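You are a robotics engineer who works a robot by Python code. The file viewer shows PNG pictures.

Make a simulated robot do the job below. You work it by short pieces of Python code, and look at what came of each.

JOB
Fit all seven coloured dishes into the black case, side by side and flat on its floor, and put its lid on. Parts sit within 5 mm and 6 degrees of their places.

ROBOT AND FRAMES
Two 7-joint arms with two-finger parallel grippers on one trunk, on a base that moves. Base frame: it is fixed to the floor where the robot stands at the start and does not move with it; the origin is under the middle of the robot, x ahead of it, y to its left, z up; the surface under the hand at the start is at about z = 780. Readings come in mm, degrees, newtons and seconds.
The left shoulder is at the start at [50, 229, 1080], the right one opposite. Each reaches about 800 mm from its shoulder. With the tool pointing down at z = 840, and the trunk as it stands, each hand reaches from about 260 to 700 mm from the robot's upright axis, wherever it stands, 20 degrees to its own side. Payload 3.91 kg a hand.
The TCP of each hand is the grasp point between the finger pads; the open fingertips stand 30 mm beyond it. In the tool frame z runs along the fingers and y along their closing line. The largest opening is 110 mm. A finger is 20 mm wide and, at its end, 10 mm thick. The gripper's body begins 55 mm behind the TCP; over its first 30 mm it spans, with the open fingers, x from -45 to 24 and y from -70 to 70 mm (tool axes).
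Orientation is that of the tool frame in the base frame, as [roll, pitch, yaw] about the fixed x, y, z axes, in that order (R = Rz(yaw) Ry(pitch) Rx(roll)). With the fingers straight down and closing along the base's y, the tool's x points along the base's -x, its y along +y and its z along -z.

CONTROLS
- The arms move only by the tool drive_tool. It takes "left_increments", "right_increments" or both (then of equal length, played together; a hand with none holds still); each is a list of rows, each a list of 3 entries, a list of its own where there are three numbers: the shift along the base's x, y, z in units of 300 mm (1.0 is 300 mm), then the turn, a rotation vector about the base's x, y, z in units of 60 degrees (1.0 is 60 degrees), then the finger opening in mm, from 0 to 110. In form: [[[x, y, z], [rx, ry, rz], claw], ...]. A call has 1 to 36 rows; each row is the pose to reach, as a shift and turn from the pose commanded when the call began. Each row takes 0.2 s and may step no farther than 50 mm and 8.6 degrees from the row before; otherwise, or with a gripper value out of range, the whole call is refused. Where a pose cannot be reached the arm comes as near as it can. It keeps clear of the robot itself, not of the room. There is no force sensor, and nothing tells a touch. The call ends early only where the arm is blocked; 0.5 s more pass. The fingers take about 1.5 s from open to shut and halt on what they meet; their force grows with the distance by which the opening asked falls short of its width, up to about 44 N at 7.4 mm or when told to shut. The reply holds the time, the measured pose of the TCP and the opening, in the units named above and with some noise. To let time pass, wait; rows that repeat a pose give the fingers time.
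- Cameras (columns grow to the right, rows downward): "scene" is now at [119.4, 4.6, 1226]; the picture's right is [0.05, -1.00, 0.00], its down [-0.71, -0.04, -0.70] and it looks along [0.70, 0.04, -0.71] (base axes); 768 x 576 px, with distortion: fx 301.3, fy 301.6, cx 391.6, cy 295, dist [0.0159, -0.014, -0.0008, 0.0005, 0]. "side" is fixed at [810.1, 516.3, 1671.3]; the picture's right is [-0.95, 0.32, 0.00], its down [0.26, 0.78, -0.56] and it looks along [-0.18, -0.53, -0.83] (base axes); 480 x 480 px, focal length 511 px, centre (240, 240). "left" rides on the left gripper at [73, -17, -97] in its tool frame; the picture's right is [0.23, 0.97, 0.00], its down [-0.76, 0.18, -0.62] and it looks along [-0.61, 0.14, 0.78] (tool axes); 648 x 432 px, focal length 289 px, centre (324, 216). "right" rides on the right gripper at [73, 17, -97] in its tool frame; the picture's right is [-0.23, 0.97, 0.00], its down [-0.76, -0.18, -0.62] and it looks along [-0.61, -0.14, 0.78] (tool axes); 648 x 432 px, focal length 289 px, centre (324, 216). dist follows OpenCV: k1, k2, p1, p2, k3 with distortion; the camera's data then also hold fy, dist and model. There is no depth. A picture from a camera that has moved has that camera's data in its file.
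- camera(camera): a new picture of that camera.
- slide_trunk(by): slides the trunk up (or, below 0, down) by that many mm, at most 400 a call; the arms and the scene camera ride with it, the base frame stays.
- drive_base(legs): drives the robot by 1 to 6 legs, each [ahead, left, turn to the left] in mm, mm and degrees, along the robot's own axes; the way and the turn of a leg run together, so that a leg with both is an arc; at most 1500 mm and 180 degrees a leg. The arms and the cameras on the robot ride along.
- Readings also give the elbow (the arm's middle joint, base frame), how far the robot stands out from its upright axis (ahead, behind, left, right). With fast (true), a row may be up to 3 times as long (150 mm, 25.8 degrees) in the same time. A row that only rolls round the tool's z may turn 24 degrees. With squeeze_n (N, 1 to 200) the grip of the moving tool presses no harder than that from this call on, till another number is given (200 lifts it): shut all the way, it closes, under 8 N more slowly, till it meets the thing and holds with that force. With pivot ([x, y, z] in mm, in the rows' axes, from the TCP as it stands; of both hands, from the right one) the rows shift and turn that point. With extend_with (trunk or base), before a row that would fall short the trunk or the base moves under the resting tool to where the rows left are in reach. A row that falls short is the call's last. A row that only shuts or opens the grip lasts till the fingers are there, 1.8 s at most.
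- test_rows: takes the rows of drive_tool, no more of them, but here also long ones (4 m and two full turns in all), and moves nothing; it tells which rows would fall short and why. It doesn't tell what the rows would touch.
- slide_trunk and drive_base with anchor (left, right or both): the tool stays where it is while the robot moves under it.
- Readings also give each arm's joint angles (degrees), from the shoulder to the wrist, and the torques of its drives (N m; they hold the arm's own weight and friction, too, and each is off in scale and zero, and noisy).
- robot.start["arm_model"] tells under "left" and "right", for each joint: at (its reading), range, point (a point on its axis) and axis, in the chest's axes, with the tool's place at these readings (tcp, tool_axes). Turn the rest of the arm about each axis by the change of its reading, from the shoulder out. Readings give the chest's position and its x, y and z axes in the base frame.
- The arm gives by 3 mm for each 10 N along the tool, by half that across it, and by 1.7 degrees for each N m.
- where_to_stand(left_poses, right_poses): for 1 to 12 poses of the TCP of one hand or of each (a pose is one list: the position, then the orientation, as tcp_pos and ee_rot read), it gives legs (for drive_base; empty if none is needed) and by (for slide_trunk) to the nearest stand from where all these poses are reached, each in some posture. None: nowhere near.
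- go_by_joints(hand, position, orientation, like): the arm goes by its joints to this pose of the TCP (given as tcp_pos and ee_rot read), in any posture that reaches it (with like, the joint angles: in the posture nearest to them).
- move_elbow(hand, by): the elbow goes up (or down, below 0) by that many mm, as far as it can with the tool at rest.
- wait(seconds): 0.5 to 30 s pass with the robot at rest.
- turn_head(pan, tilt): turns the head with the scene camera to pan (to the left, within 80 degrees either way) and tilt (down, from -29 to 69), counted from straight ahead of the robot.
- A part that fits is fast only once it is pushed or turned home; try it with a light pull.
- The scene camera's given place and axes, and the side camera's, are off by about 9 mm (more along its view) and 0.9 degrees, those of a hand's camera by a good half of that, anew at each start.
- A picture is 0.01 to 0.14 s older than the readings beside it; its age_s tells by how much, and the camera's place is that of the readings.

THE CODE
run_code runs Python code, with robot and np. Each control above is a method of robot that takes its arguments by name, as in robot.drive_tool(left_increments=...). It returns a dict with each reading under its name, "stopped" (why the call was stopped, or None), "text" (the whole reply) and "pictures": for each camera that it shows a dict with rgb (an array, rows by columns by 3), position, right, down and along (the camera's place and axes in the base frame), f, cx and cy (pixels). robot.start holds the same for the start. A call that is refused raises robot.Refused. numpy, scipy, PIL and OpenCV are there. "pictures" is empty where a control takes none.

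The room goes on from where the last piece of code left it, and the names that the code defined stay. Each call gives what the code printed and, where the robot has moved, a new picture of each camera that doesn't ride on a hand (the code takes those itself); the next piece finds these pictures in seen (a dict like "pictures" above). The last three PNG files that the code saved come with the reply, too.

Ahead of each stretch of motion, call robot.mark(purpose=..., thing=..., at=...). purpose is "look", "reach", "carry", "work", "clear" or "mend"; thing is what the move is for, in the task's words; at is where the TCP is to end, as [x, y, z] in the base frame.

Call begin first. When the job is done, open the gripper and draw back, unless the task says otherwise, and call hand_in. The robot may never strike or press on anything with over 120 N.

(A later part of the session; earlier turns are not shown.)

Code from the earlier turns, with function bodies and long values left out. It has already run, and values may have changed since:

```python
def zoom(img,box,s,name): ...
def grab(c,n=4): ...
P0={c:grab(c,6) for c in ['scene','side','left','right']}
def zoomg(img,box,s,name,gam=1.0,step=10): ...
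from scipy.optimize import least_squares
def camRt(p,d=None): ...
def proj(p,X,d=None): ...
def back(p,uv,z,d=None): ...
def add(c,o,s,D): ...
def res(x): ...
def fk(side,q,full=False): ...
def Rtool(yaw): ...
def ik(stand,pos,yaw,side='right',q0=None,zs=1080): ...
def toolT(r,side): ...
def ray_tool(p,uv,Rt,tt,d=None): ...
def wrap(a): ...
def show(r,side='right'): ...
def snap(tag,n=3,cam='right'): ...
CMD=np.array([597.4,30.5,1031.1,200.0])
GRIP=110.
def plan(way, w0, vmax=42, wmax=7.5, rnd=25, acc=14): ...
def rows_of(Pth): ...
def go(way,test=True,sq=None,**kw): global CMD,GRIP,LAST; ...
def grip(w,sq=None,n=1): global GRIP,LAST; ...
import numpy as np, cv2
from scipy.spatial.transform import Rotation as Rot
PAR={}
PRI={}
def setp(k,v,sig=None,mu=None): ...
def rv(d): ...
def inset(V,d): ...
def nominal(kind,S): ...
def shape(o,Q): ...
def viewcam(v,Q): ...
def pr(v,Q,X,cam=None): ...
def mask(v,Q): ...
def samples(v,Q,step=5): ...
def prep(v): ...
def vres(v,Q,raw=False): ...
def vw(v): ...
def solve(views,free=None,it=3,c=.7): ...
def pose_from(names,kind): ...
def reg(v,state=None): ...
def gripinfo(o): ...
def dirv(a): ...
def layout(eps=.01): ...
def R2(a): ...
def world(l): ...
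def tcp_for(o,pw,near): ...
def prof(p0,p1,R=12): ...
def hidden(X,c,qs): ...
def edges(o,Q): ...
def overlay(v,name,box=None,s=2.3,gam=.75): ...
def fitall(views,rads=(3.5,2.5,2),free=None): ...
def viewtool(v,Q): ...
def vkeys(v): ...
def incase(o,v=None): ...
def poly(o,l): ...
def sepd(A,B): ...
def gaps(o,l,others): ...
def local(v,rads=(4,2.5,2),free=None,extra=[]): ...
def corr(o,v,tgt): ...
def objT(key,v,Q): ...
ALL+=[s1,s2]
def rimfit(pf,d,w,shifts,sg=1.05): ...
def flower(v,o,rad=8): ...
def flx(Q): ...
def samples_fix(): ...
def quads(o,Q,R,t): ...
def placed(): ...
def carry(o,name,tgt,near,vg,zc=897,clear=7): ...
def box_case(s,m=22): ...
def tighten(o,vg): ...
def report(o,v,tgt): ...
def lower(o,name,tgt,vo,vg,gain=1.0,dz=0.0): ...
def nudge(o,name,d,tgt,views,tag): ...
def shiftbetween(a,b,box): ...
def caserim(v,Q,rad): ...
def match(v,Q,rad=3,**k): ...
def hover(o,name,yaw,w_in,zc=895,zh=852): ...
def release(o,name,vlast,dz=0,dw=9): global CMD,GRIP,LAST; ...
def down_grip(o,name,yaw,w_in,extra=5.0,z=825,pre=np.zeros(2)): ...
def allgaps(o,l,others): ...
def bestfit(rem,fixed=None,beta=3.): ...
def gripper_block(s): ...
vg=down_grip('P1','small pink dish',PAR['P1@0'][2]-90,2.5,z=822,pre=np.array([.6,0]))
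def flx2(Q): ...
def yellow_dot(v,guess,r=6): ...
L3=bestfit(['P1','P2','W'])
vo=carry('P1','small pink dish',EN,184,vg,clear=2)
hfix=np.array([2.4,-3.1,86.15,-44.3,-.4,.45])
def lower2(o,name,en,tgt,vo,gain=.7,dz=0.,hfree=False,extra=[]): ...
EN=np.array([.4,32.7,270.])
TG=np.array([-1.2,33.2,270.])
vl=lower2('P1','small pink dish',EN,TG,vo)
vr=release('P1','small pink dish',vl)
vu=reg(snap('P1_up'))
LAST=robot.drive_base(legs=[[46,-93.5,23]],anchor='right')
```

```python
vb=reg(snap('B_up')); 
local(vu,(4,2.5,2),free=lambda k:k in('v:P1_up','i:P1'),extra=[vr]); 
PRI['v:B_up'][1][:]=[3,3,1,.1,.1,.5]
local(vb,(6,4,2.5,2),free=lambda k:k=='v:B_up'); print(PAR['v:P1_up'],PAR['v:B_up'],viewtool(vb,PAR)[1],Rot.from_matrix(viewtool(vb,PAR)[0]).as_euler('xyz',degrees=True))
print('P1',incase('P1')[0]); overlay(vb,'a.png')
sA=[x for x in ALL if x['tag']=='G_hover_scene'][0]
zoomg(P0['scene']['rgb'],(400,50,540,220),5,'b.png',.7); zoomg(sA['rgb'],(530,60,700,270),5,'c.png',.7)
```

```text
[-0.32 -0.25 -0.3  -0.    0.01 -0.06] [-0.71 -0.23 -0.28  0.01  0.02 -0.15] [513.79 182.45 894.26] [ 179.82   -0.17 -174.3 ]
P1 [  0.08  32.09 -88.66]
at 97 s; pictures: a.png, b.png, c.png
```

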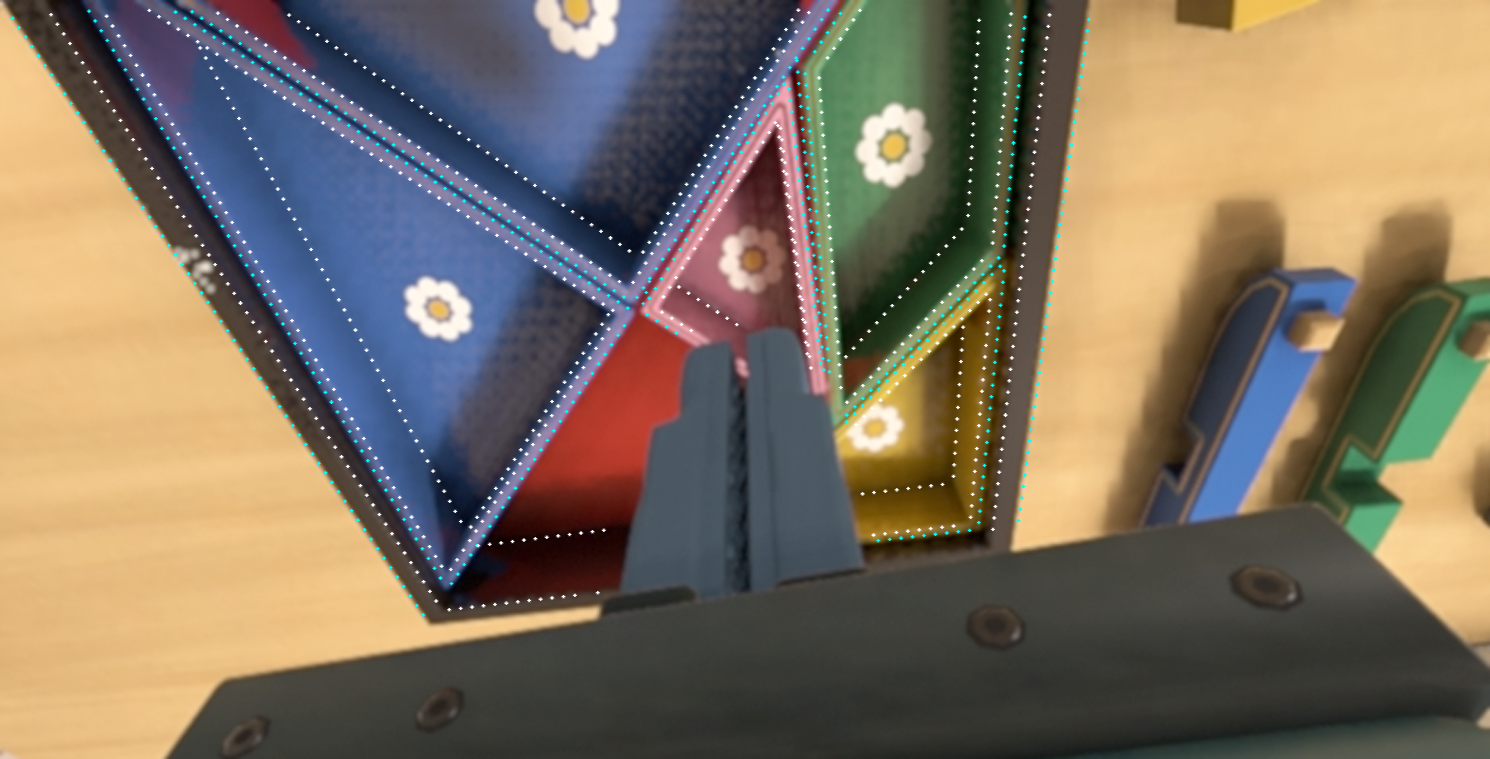

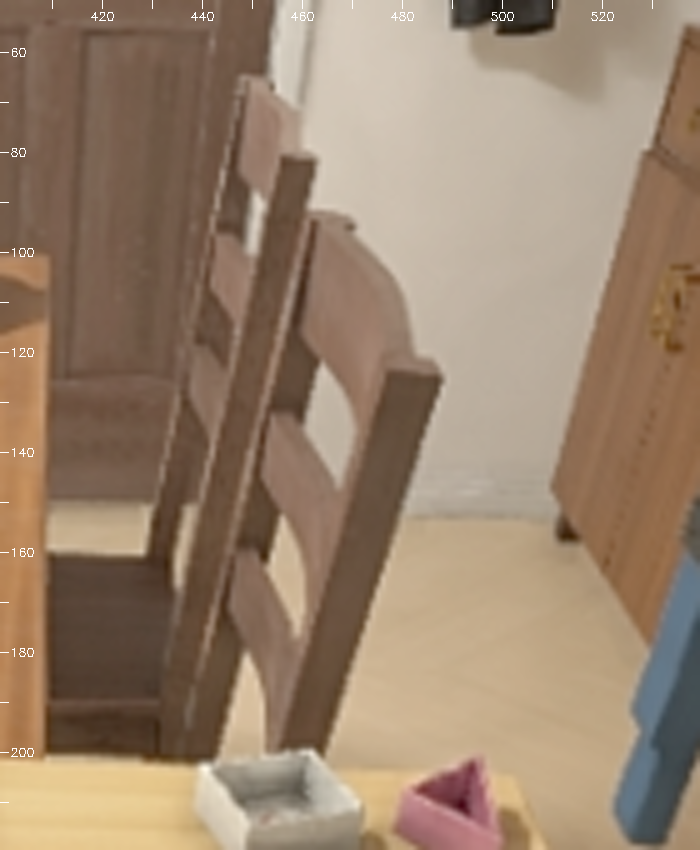

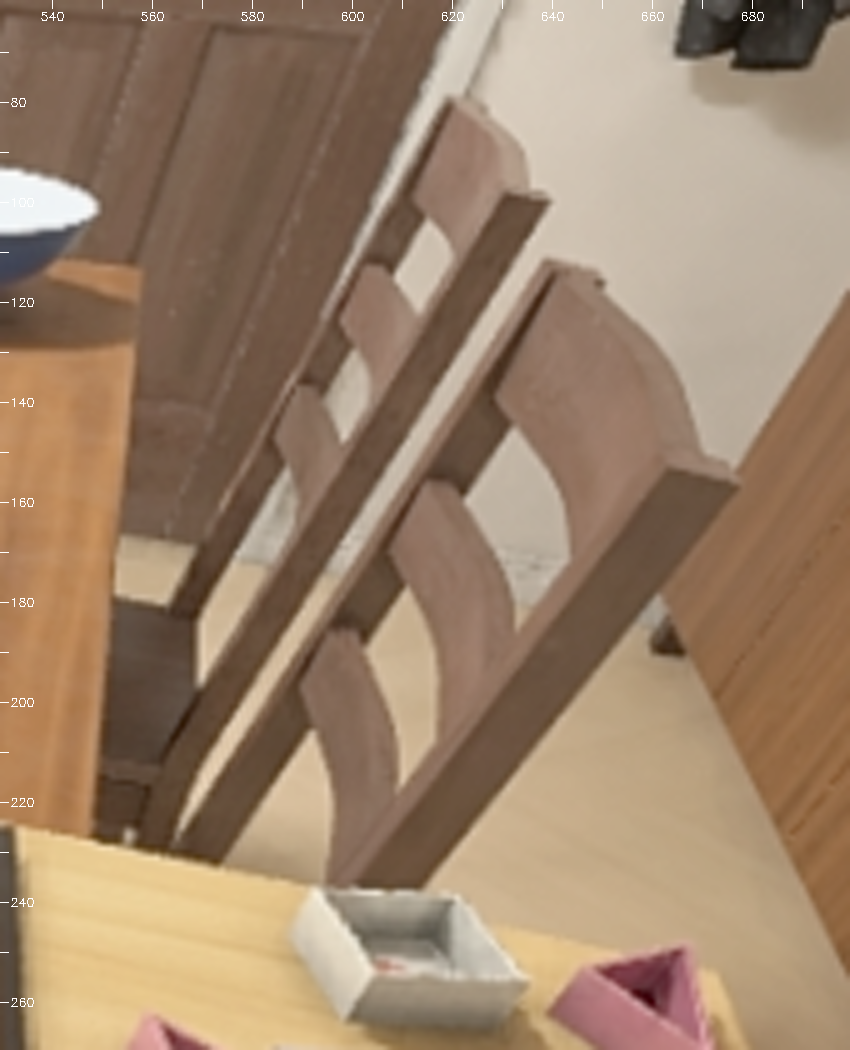

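```python
def tri(obs_):
    f=lambda X: np.concatenate([pr(v,PAR,X[None])[0]-np.array(u) for v,u in obs_])
    s=least_squares(f,np.array([1200.,-300,900])); return s.x,s.fun
print(tri([(P0['scene'],(400+387/5,50+369/5)),(sA,(530+666/5,60+466/5))]))
print(tri([(P0['scene'],(400+441/5,50+377/5)),(sA,(530+738/5,60+484/5))]))
CMD=np.array([514.0,182.4,894.4,185.7])
p=PAR['P2@0']; c,w=gripinfo('P2'); g=p[:2]+c*dirv(p[2]); yaw=p[2]-90; u=(g-CMD[:2])/np.linalg.norm(g-CMD[:2])
way=[[*(g-u*20),891,yaw+5,2.5],[*g,852,yaw,2.5]]
Pth=plan(way,GRIP,rnd=14,acc=12,wmax=8.2); print(len(Pth),robot.test_rows(right_increments=rows_of(Pth))['text'])
for pos,y in [([*g,823],yaw),([885,-139,823],63),([815,136,812],96),([597,105,835],91.5),([513,153,860],91.5)]: print(ik((127.3,15.8,43.4),pos,y))
```

```text
(array([1120.85, -201.35,  948.32]), array([-0.02,  0.19,  0.03, -0.15]))
(array([1119.13, -233.41,  945.49]), array([-0.01,  0.12,  0.02, -0.1 ]))
28 every row is in reach
(array([ 72.35,  76.75, -80.66,  45.01, -87.26,  81.63,  16.47]), np.float64(0.0015367165465462883), array([ 588.36, -272.43, 1055.75]))
(array([ 77.67,  70.17, -85.53,  50.68, -88.69,  81.85, -39.34]), np.float64(0.0012766908594389426), array([ 604.85, -239.83, 1055.11]))
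(array([ 83.35,  43.04, -93.61,  54.73, -89.27,  80.55, -40.81]), np.float64(0.0009949433767349265), array([ 629.54,  -95.58, 1051.  ]))
(array([ 85.62,  61.1 , -95.38, 115.84, -95.95,  82.66,   7.13]), np.float64(0.0014017830654319975), array([ 621.86, -191.94, 1065.41]))
(array([  94.33,   47.69, -100.99,  121.73,  -91.62,   81.85,   25.78]), np.float64(0.0019108911193953465), array([ 631.29, -120.09, 1093.08]))
at 97 s; pictures: scene, side
```

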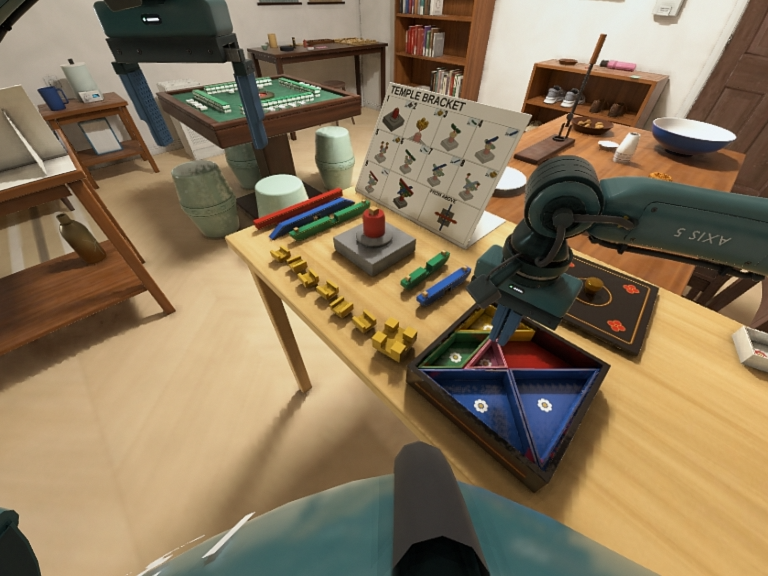

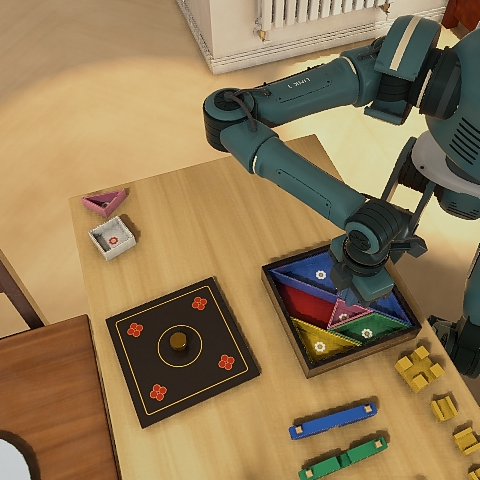

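```python
robot.mark(purpose='reach',thing='second small pink dish',at=[float(g[0]),float(g[1]),822.])
go(way,rnd=14,acc=12,wmax=8.2)
vh=reg(snap('P2_hover')); ALL.append(vh)
old=PAR['P2@0'].copy(); local(vh,(5,3,2),free=lambda k:k in('v:P2_hover','P2@0')); print(old,PAR['P2@0'],PAR['v:P2_hover'],viewtool(vh,PAR)[1]-CMD[:3])
overlay(vh,'a.png')
```

```text
28 rows; cmd [ 883.62 -234.76  852.     -5.34] 2.5
t 102.7 stopped None tcp [881.8, -233.8, 853.5] [179.7, -0.2, -5.3] w 2.1 q [82.3, 78.4, -88.1, 48.5, -87.7, 84.7, 18.5] chest [129.2, 14.3, 1080.9] base [127.3, 15.8, 43.4]
[ 883.39 -237.23   84.66] [ 884.06 -236.83   84.85] [ 1.05 -0.24 -0.58 -0.03 -0.02 -0.05] [-0.66  0.86  0.04]
at 103 s; pictures: scene, side, a.png
```

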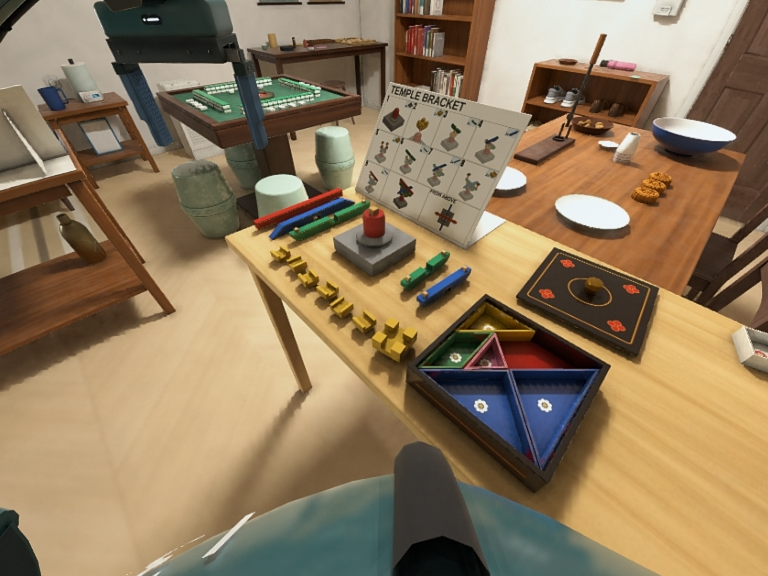

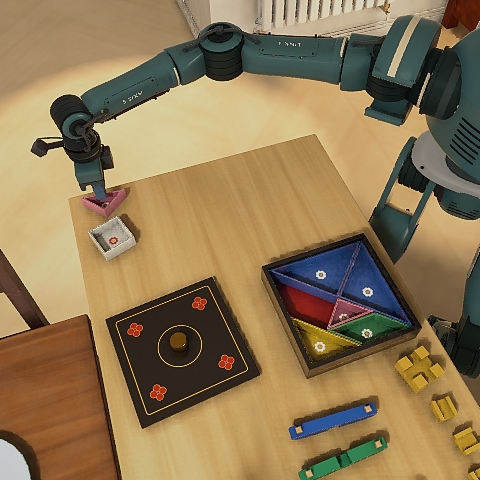

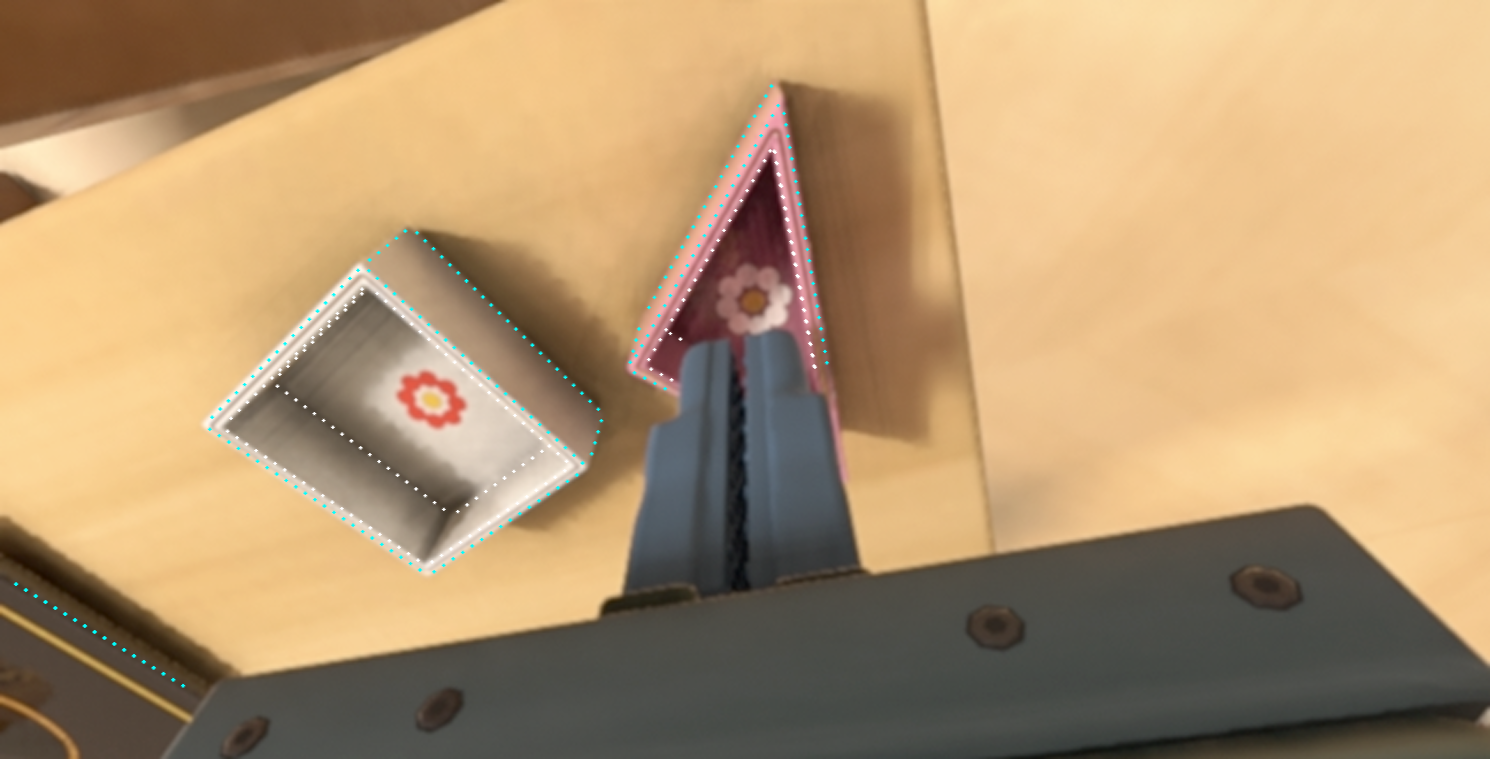

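```python
vg=down_grip('P2','second small pink dish',PAR['P2@0'][2]-90,2.5,z=823.3,pre=np.array([.5,-.6]))
overlay(vg,'b.png',(240,20,420,250),5)
```

```text
4 rows; cmd [ 883.39 -234.84  823.3    -5.15] 2.5
t 103.8 stopped None tcp [882.9, -234.7, 824.0] [179.7, 0.0, -5.3] w 2.1 q [77.9, 77.2, -88.9, 46.8, -84.8, 80.5, 17.5] chest [129.3, 14.2, 1080.9] base [127.3, 15.8, 43.4]
t 109.0 stopped None tcp [882.9, -234.5, 824.1] [179.7, -0.1, -5.3] w 12.7 q [77.9, 77.2, -88.8, 46.8, -84.9, 80.5, 17.6] chest [129.2, 14.2, 1080.8] base [127.3, 15.8, 43.4]
contact expected 10.053389642610426
before [  1.37  -2.22  90.15 -44.91   0.     0.  ]
held [  0.66  -2.39  87.95 -44.31   0.41   0.15] [ 0.24  0.33 -0.89 -0.11 -0.02 -0.  ]
    ob 2 [-1.9 -1.3 -1.6 -0.9 -1.  -1.1  0.  -0.7  0.3 -0.5 -0.8 -1.4 -0.3  0.2]
    rc 1 [-0.2 -0.   0.   0. ]
    rc 2 [-0.1  0.  -0.   0.   0.1  0.2]
    ov 0 [-0.5  0.   0.1  0.1]
    ov 2 [-0.4 -1. ]
at 109 s; pictures: scene, side, a.png, b.png
```

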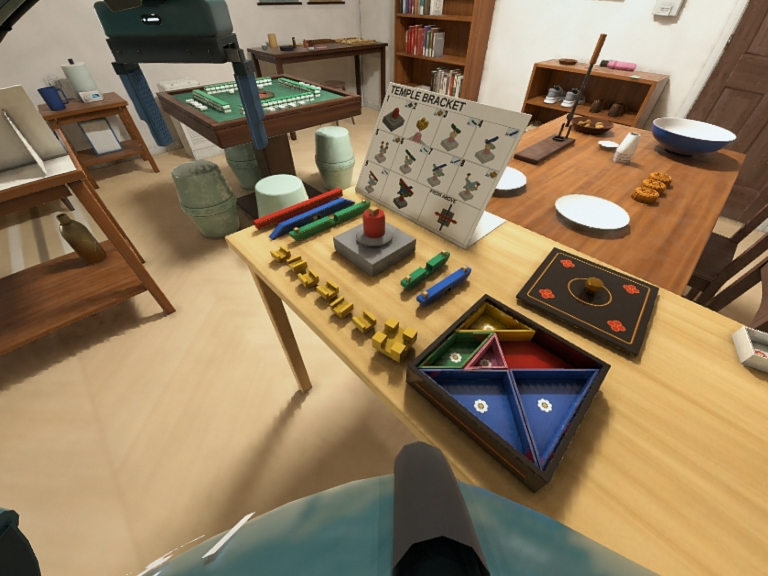

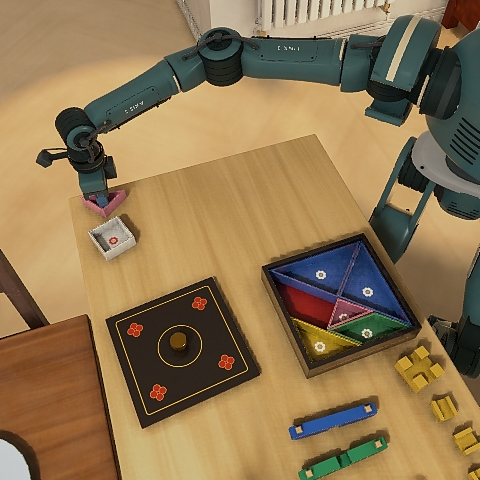

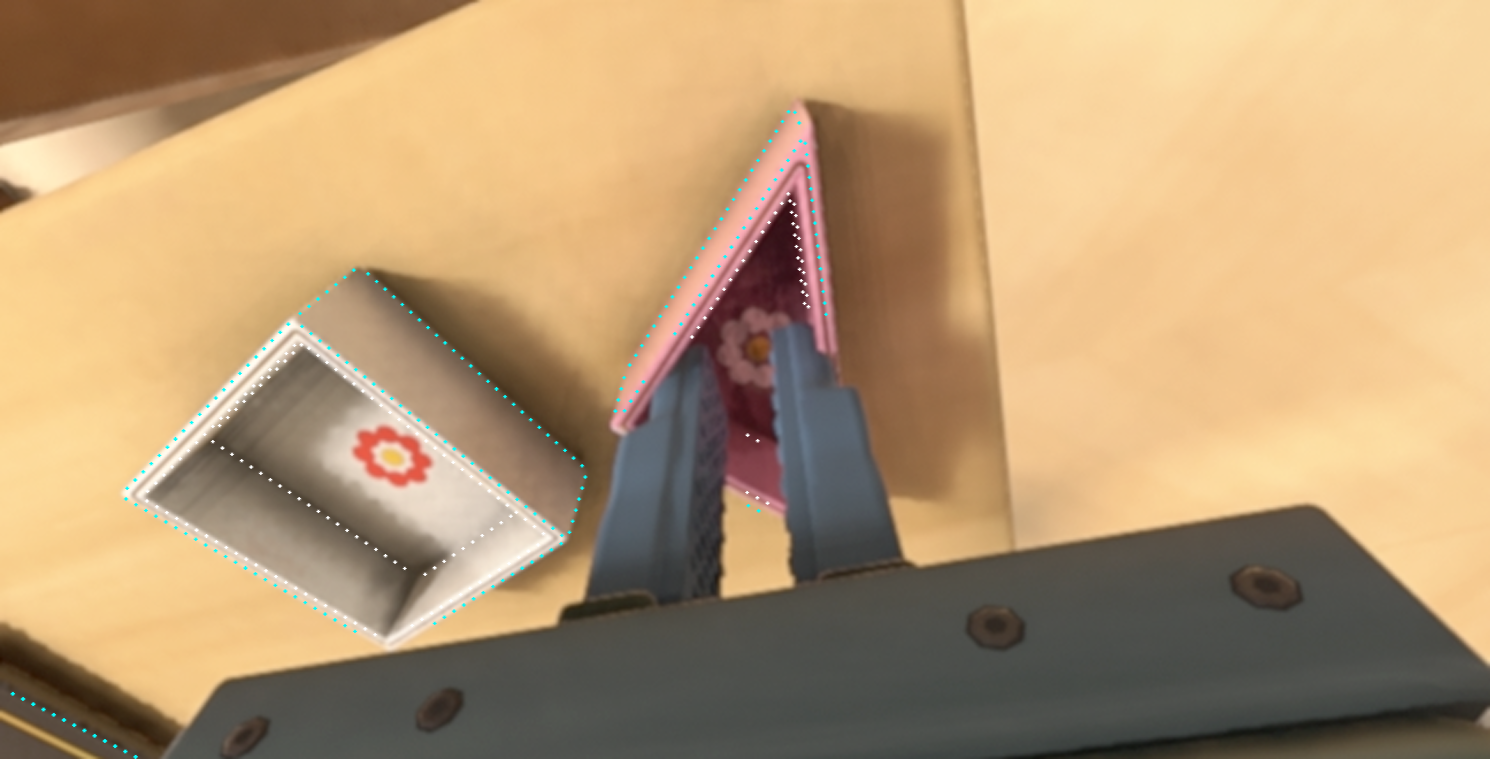

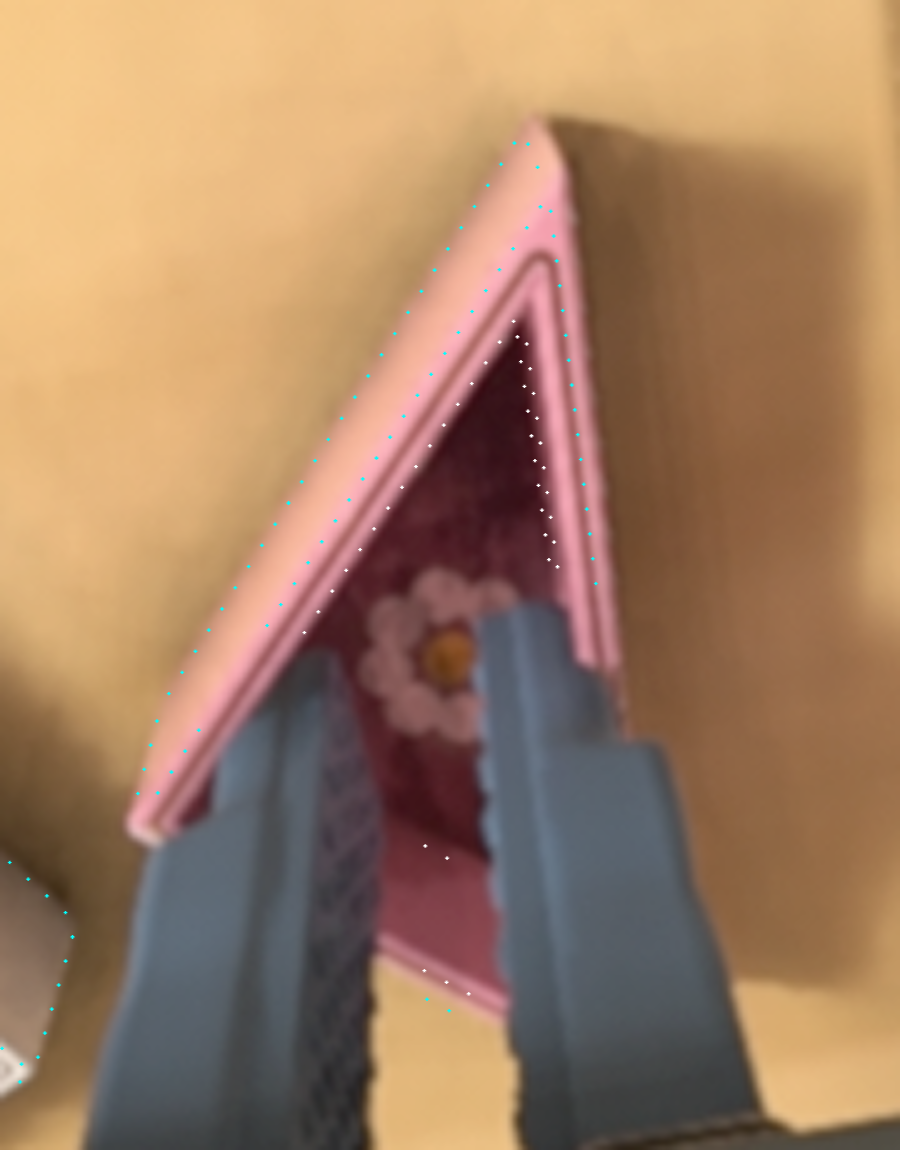

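```python
uv=yellow_dot(vg,np.array([452,658])/5+[240,20],5); print((uv-[240,20])*5)
vg['pts']=[('P2',flx2,uv,.3)]
PRI['h:P2'][1][:3]=[5,5,10]; PRI['h:P2'][1][3:]=[.6,.7,.7]; PAR['h:P2'][:]=[2,-3.6,88,-44.5,0,0]
for k in range(2): local(vg,(3,2.5,2)); print(PAR['h:P2'])
for e in vg['M']:
    if e['o']=='P2': print('   ',e['nm'],e['i'],e['off'].round(1)[:14])
print(vres(vg,PAR)[-2*len(vg['pts']):])
overlay(vg,'a.png',(240,20,420,250),5)
```

```text
[453.32 653.16]
[  1.96  -3.71  87.52 -44.41  -0.3   -0.08]
[  1.95  -3.71  87.52 -44.41  -0.29  -0.06]
    ob 2 [ 1.4 -1.1 -0.6 -1.  -0.2 -0.6 -0.5  0.5 -0.2  0.6 -0.3 -0.4 -1.3 -0.2]
    rc 0 [0.3]
    rc 1 [-0.1 -0.2 -0.3 -0.3]
    rc 2 [ 0.2  0.  -0.  -0.2 -0.3 -0.5]
    ov 0 [-0.5  0.1  0.5  0.3  0.4]
    ov 2 [-0.1 -0.4]
[0.04 0.82]
at 109 s; pictures: a.png
```

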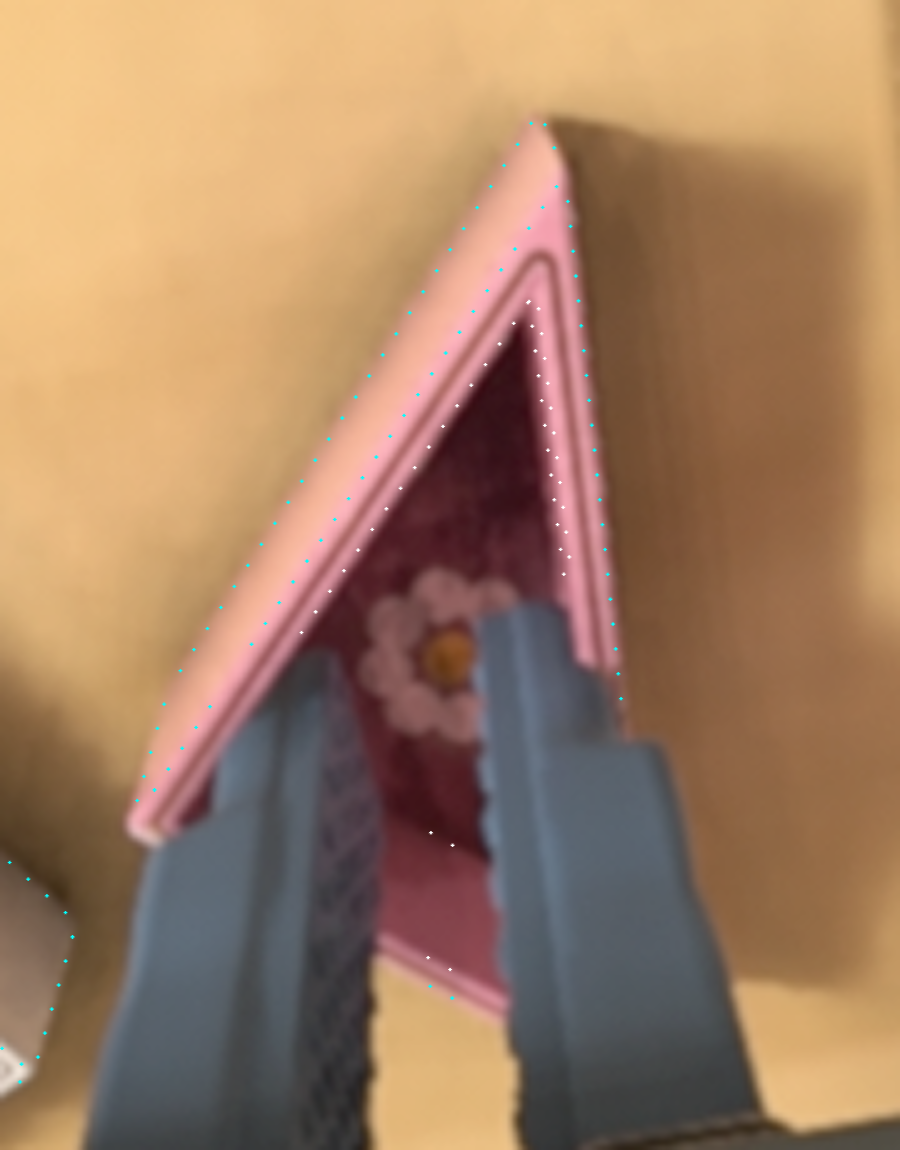

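```python
setp('h:P2',[1.95,-3.6,87.5,-44.45,-.1,0],[.05,.05,.05,.05,.02,.02])
L3=bestfit(['P2','W'])
EN=np.array([82.7,-48.9,180.]); TG=np.array([83.5,-51.0,180.]); print(gaps('P2',EN,placed()),gaps('P2',TG,placed()))
vo=carry('P2','second small pink dish',EN,94,vg,clear=6)
```

```text
P2 [ 83.39 -50.76 180.  ] {'far': 1.76, 'right': 2.64, 'B1': 1.9, 'Y': 4.66, 'W': 1.86}
W [50.35 -0.98  0.  ] {'far': 1.93, 'B1': 1.44, 'B2': 2.79, 'Y': 1.5, 'P1': 1.71, 'G': 4.03, 'P2': 1.86}
{'far': 2.46, 'right': 4.5, 'B1': 2.71, 'Y': 2.85} {'far': 1.66, 'right': 2.4, 'B1': 1.81, 'Y': 4.9}
20 rows; cmd [593.15 104.24 876.    93.96] 17.753389642610426
t 113.5 stopped None tcp [592.6, 104.2, 875.8] [179.8, -0.2, 94.2] w 12.8 q [87.5, 61.2, -89.5, 117.6, -92.0, 89.0, 5.6] chest [128.4, 13.4, 1078.1] base [127.3, 15.8, 43.4]
held [  1.95  -3.61  87.49 -44.45  -0.1   -0.  ] view [-0.21 -0.68  0.21 -0.02  0.04 -0.1 ]
in case [  82.2   -49.35 -179.9 ] target [ 82.7 -48.9 180. ] z 831.0021173038298 tilt 0.2941014765815536 {'far': 2.87, 'right': 4.08, 'B1': 2.0, 'Y': 2.99} tool [592.55 103.65 875.43]
at 113 s; pictures: scene, side, a.png, b.png
```

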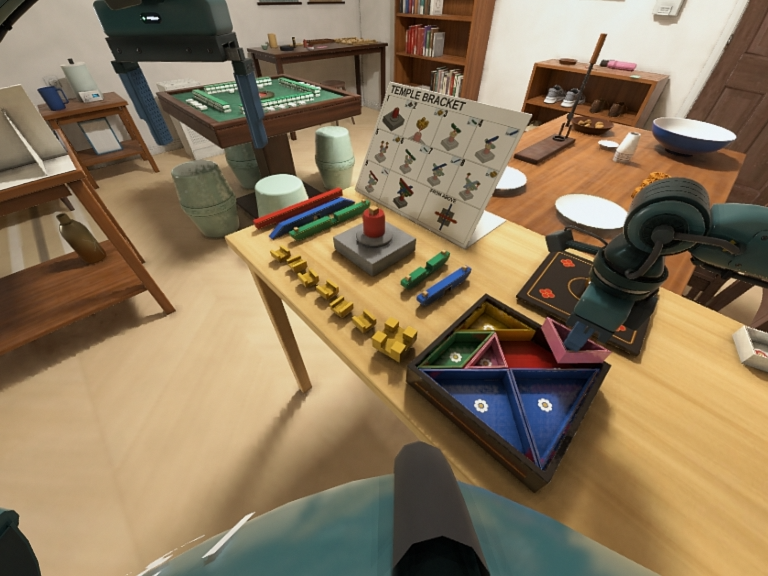

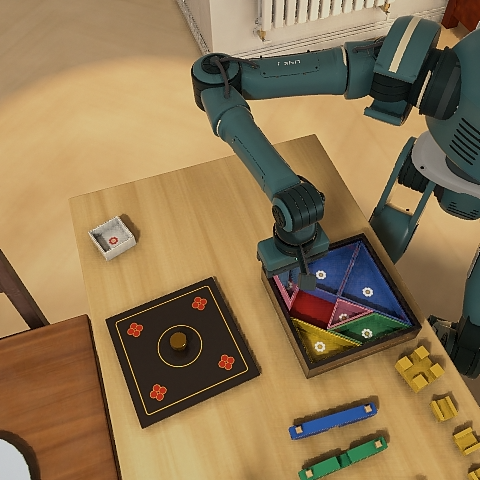

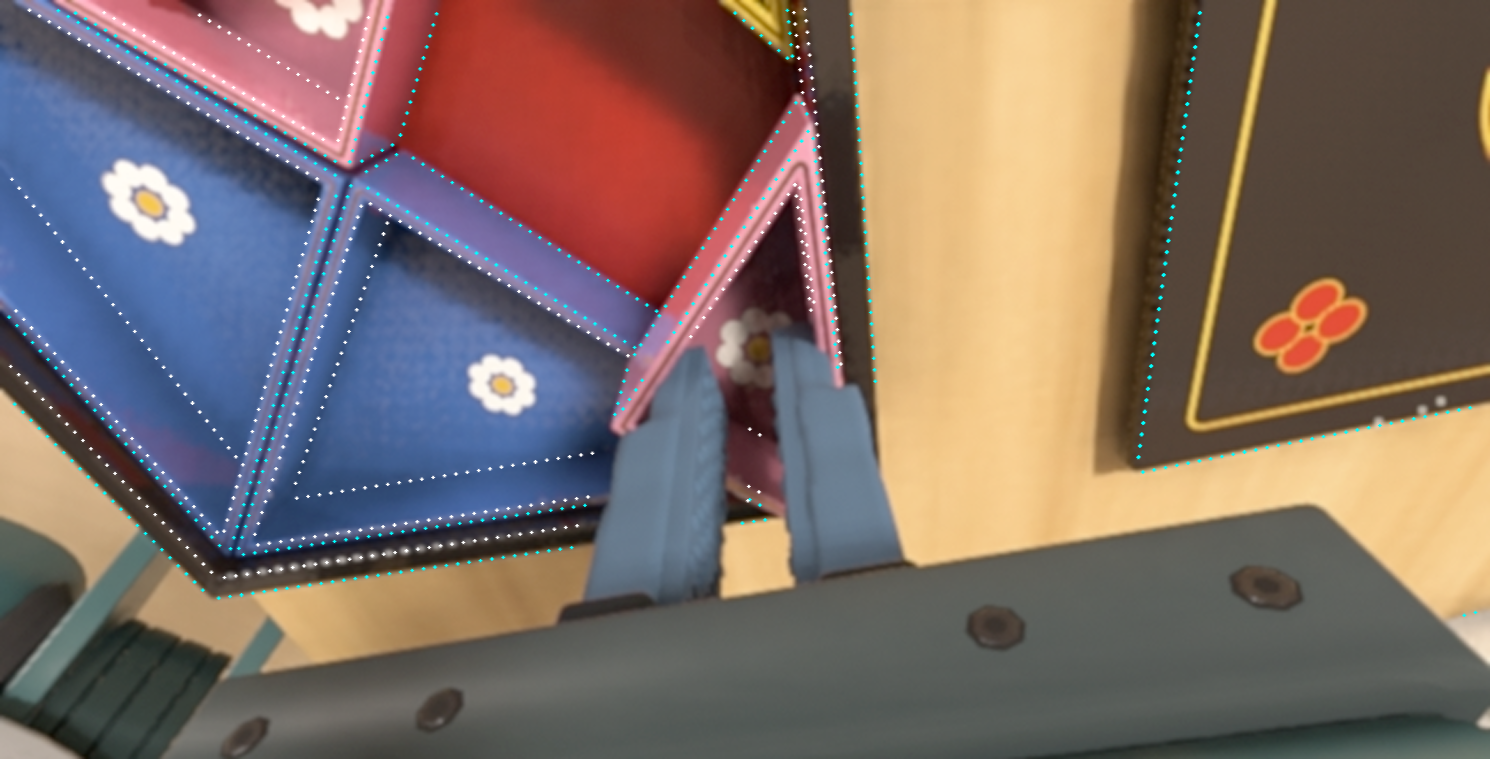

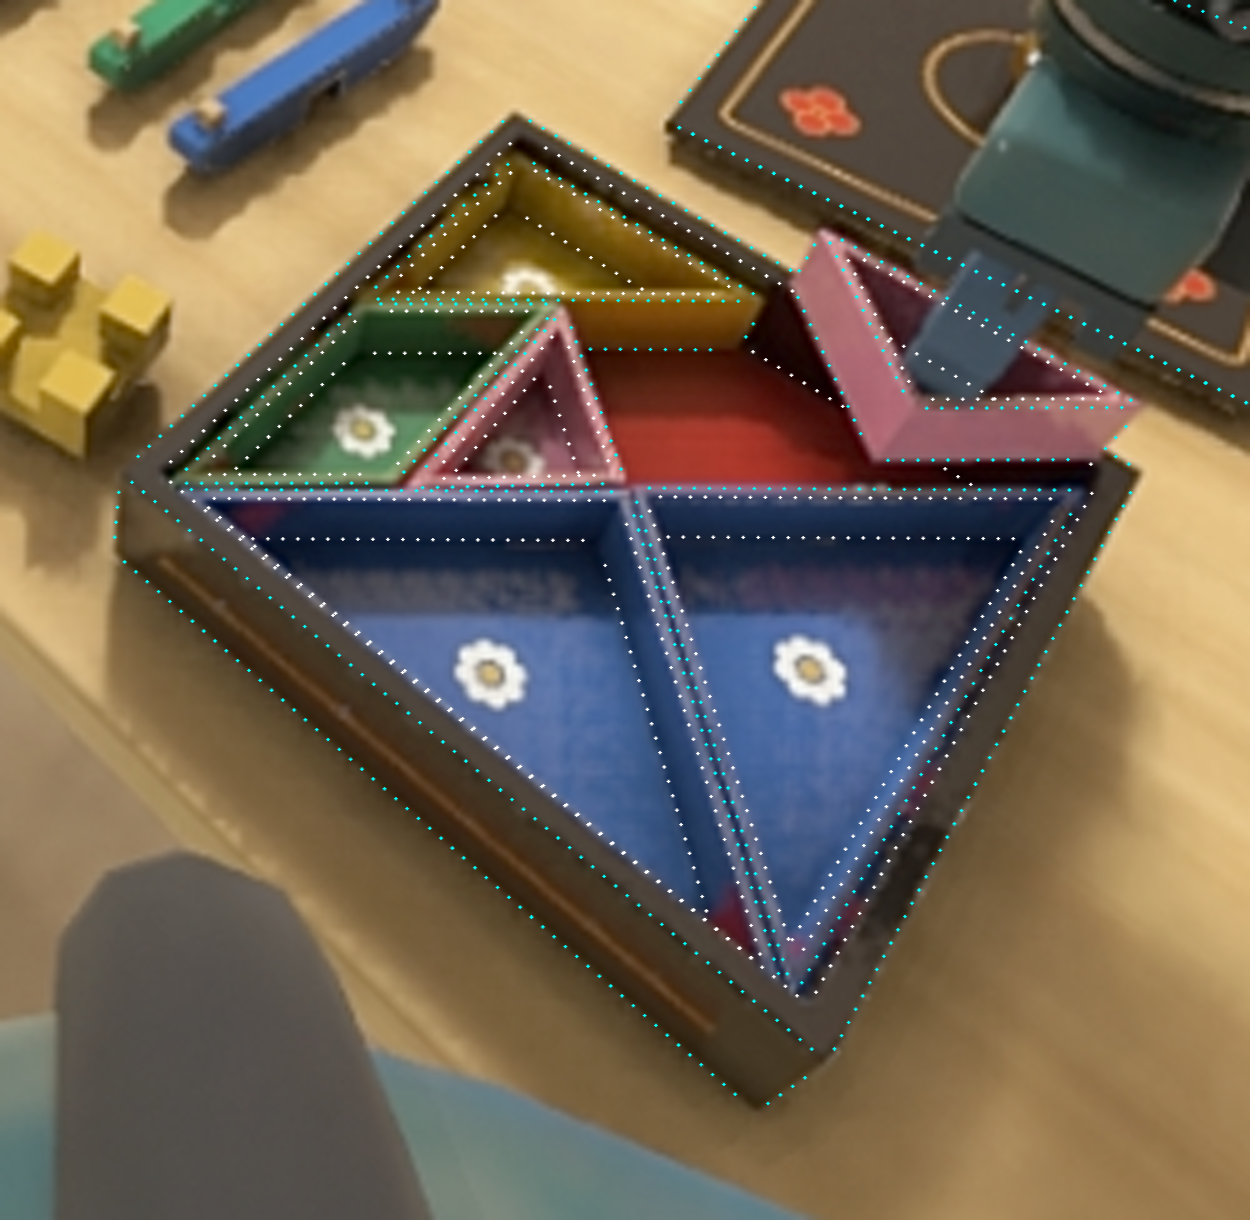

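```python
TG=np.array([83.7,-51.7,180.]); print(gaps('P2',TG,placed()))
vl=lower2('P2','second small pink dish',EN,TG,vo,gain=.8,dz=.3)
```

```text
{'far': 1.46, 'right': 1.7, 'B1': 1.46, 'Y': 5.54}
corr [  0.49   0.47 -40.38  -0.1 ] [  1.56  -2.31 -40.38  -0.1 ]
8 rows; cmd [594.61 101.84 835.92  93.88] 17.753389642610426
t 115.5 stopped None tcp [594.1, 101.8, 836.7] [179.8, -0.2, 94.1] w 12.8 q [82.8, 61.0, -91.7, 116.9, -96.9, 84.4, 5.4] chest [128.4, 13.4, 1078.1] base [127.3, 15.8, 43.4]
held [  1.95  -3.61  87.49 -44.45  -0.1   -0.  ] view [-1.1   0.15 -0.18  0.01 -0.02 -0.1 ]
in case [  82.46  -50.94 -179.96] target [ 83.7 -51.7 180. ] above floor 0.13 {'far': 2.67, 'right': 2.47, 'B1': 1.1, 'Y': 4.1} tool [592.81 102.04 835.18]
at 115 s; pictures: scene, side, a.png
```

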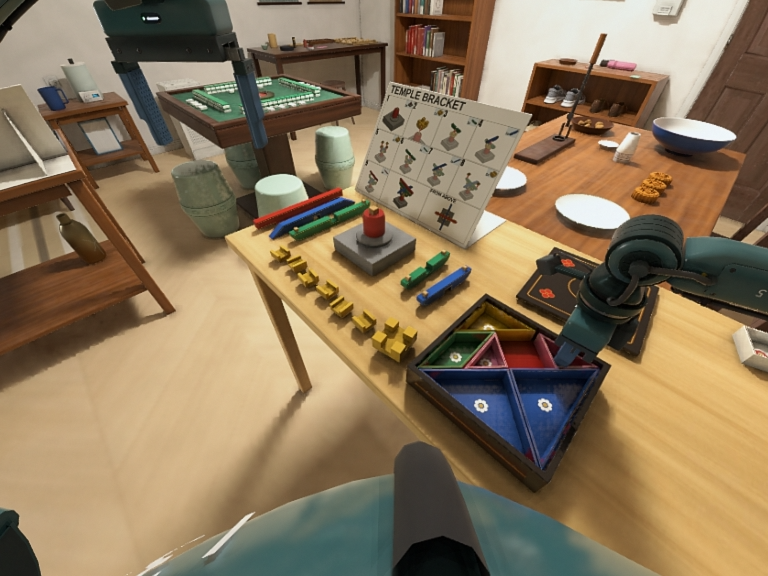

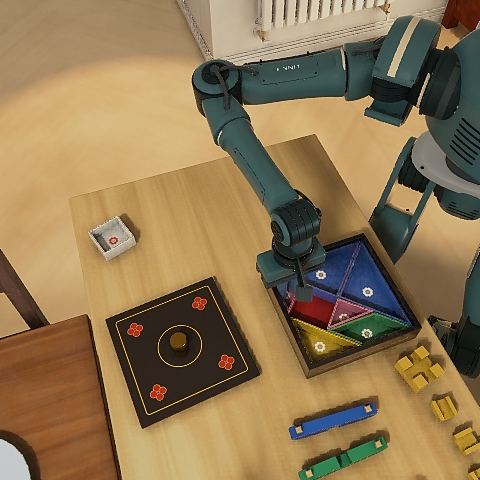

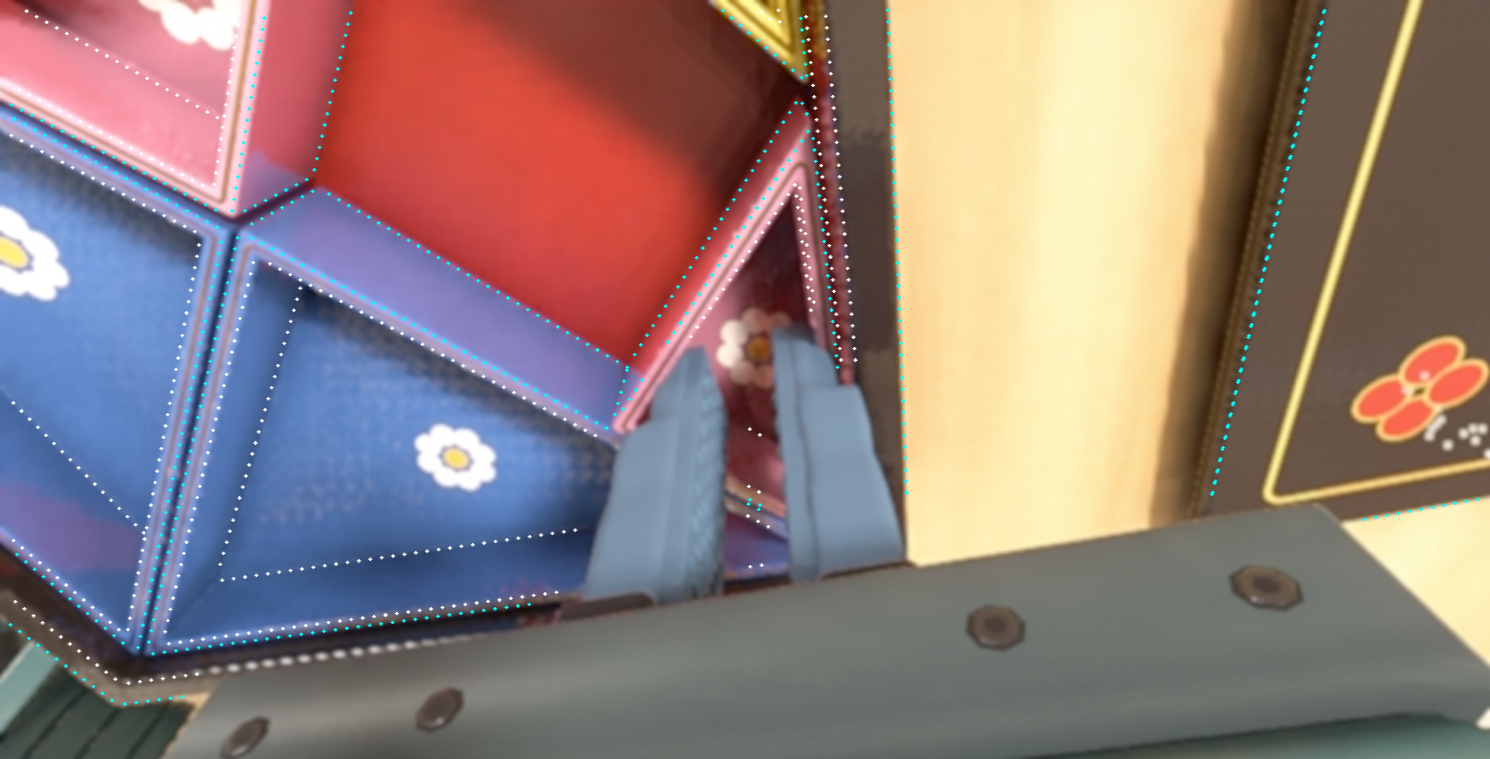

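```python
vn=nudge('P2','second small pink dish',[1.1,-1.9,.5,0],TG,[],'_n1')
l=incase('P2',vn)[0]; bestfit(['W'],{**placed(),'P2':l})
```

```text
2 rows; cmd [595.71  99.94 836.42  93.88] 17.753389642610426
t 116.1 stopped None tcp [594.1, 101.1, 836.8] [179.8, -0.2, 94.2] w 12.8 q [82.9, 61.3, -91.6, 116.9, -96.7, 84.5, 5.1] chest [128.4, 13.3, 1078.1] base [127.3, 15.8, 43.4]
held [  1.93  -3.62  87.51 -44.44  -0.1   -0.  ] view [-0.31 -0.85  0.11 -0.03  0.03 -0.1 ]
in case [  83.64  -52.23 -179.91] target [ 83.7 -51.7 180. ] above floor 1.11 {'far': 1.44, 'right': 1.19, 'B1': 1.01, 'Y': 5.8} tool [594.01 100.81 836.16]
W [50.48 -1.13  0.  ] {'far': 1.8, 'B1': 1.43, 'B2': 2.78, 'Y': 1.51, 'P1': 1.91, 'G': 4.22, 'P2': 2.82}
at 116 s; pictures: scene, side, a.png
```

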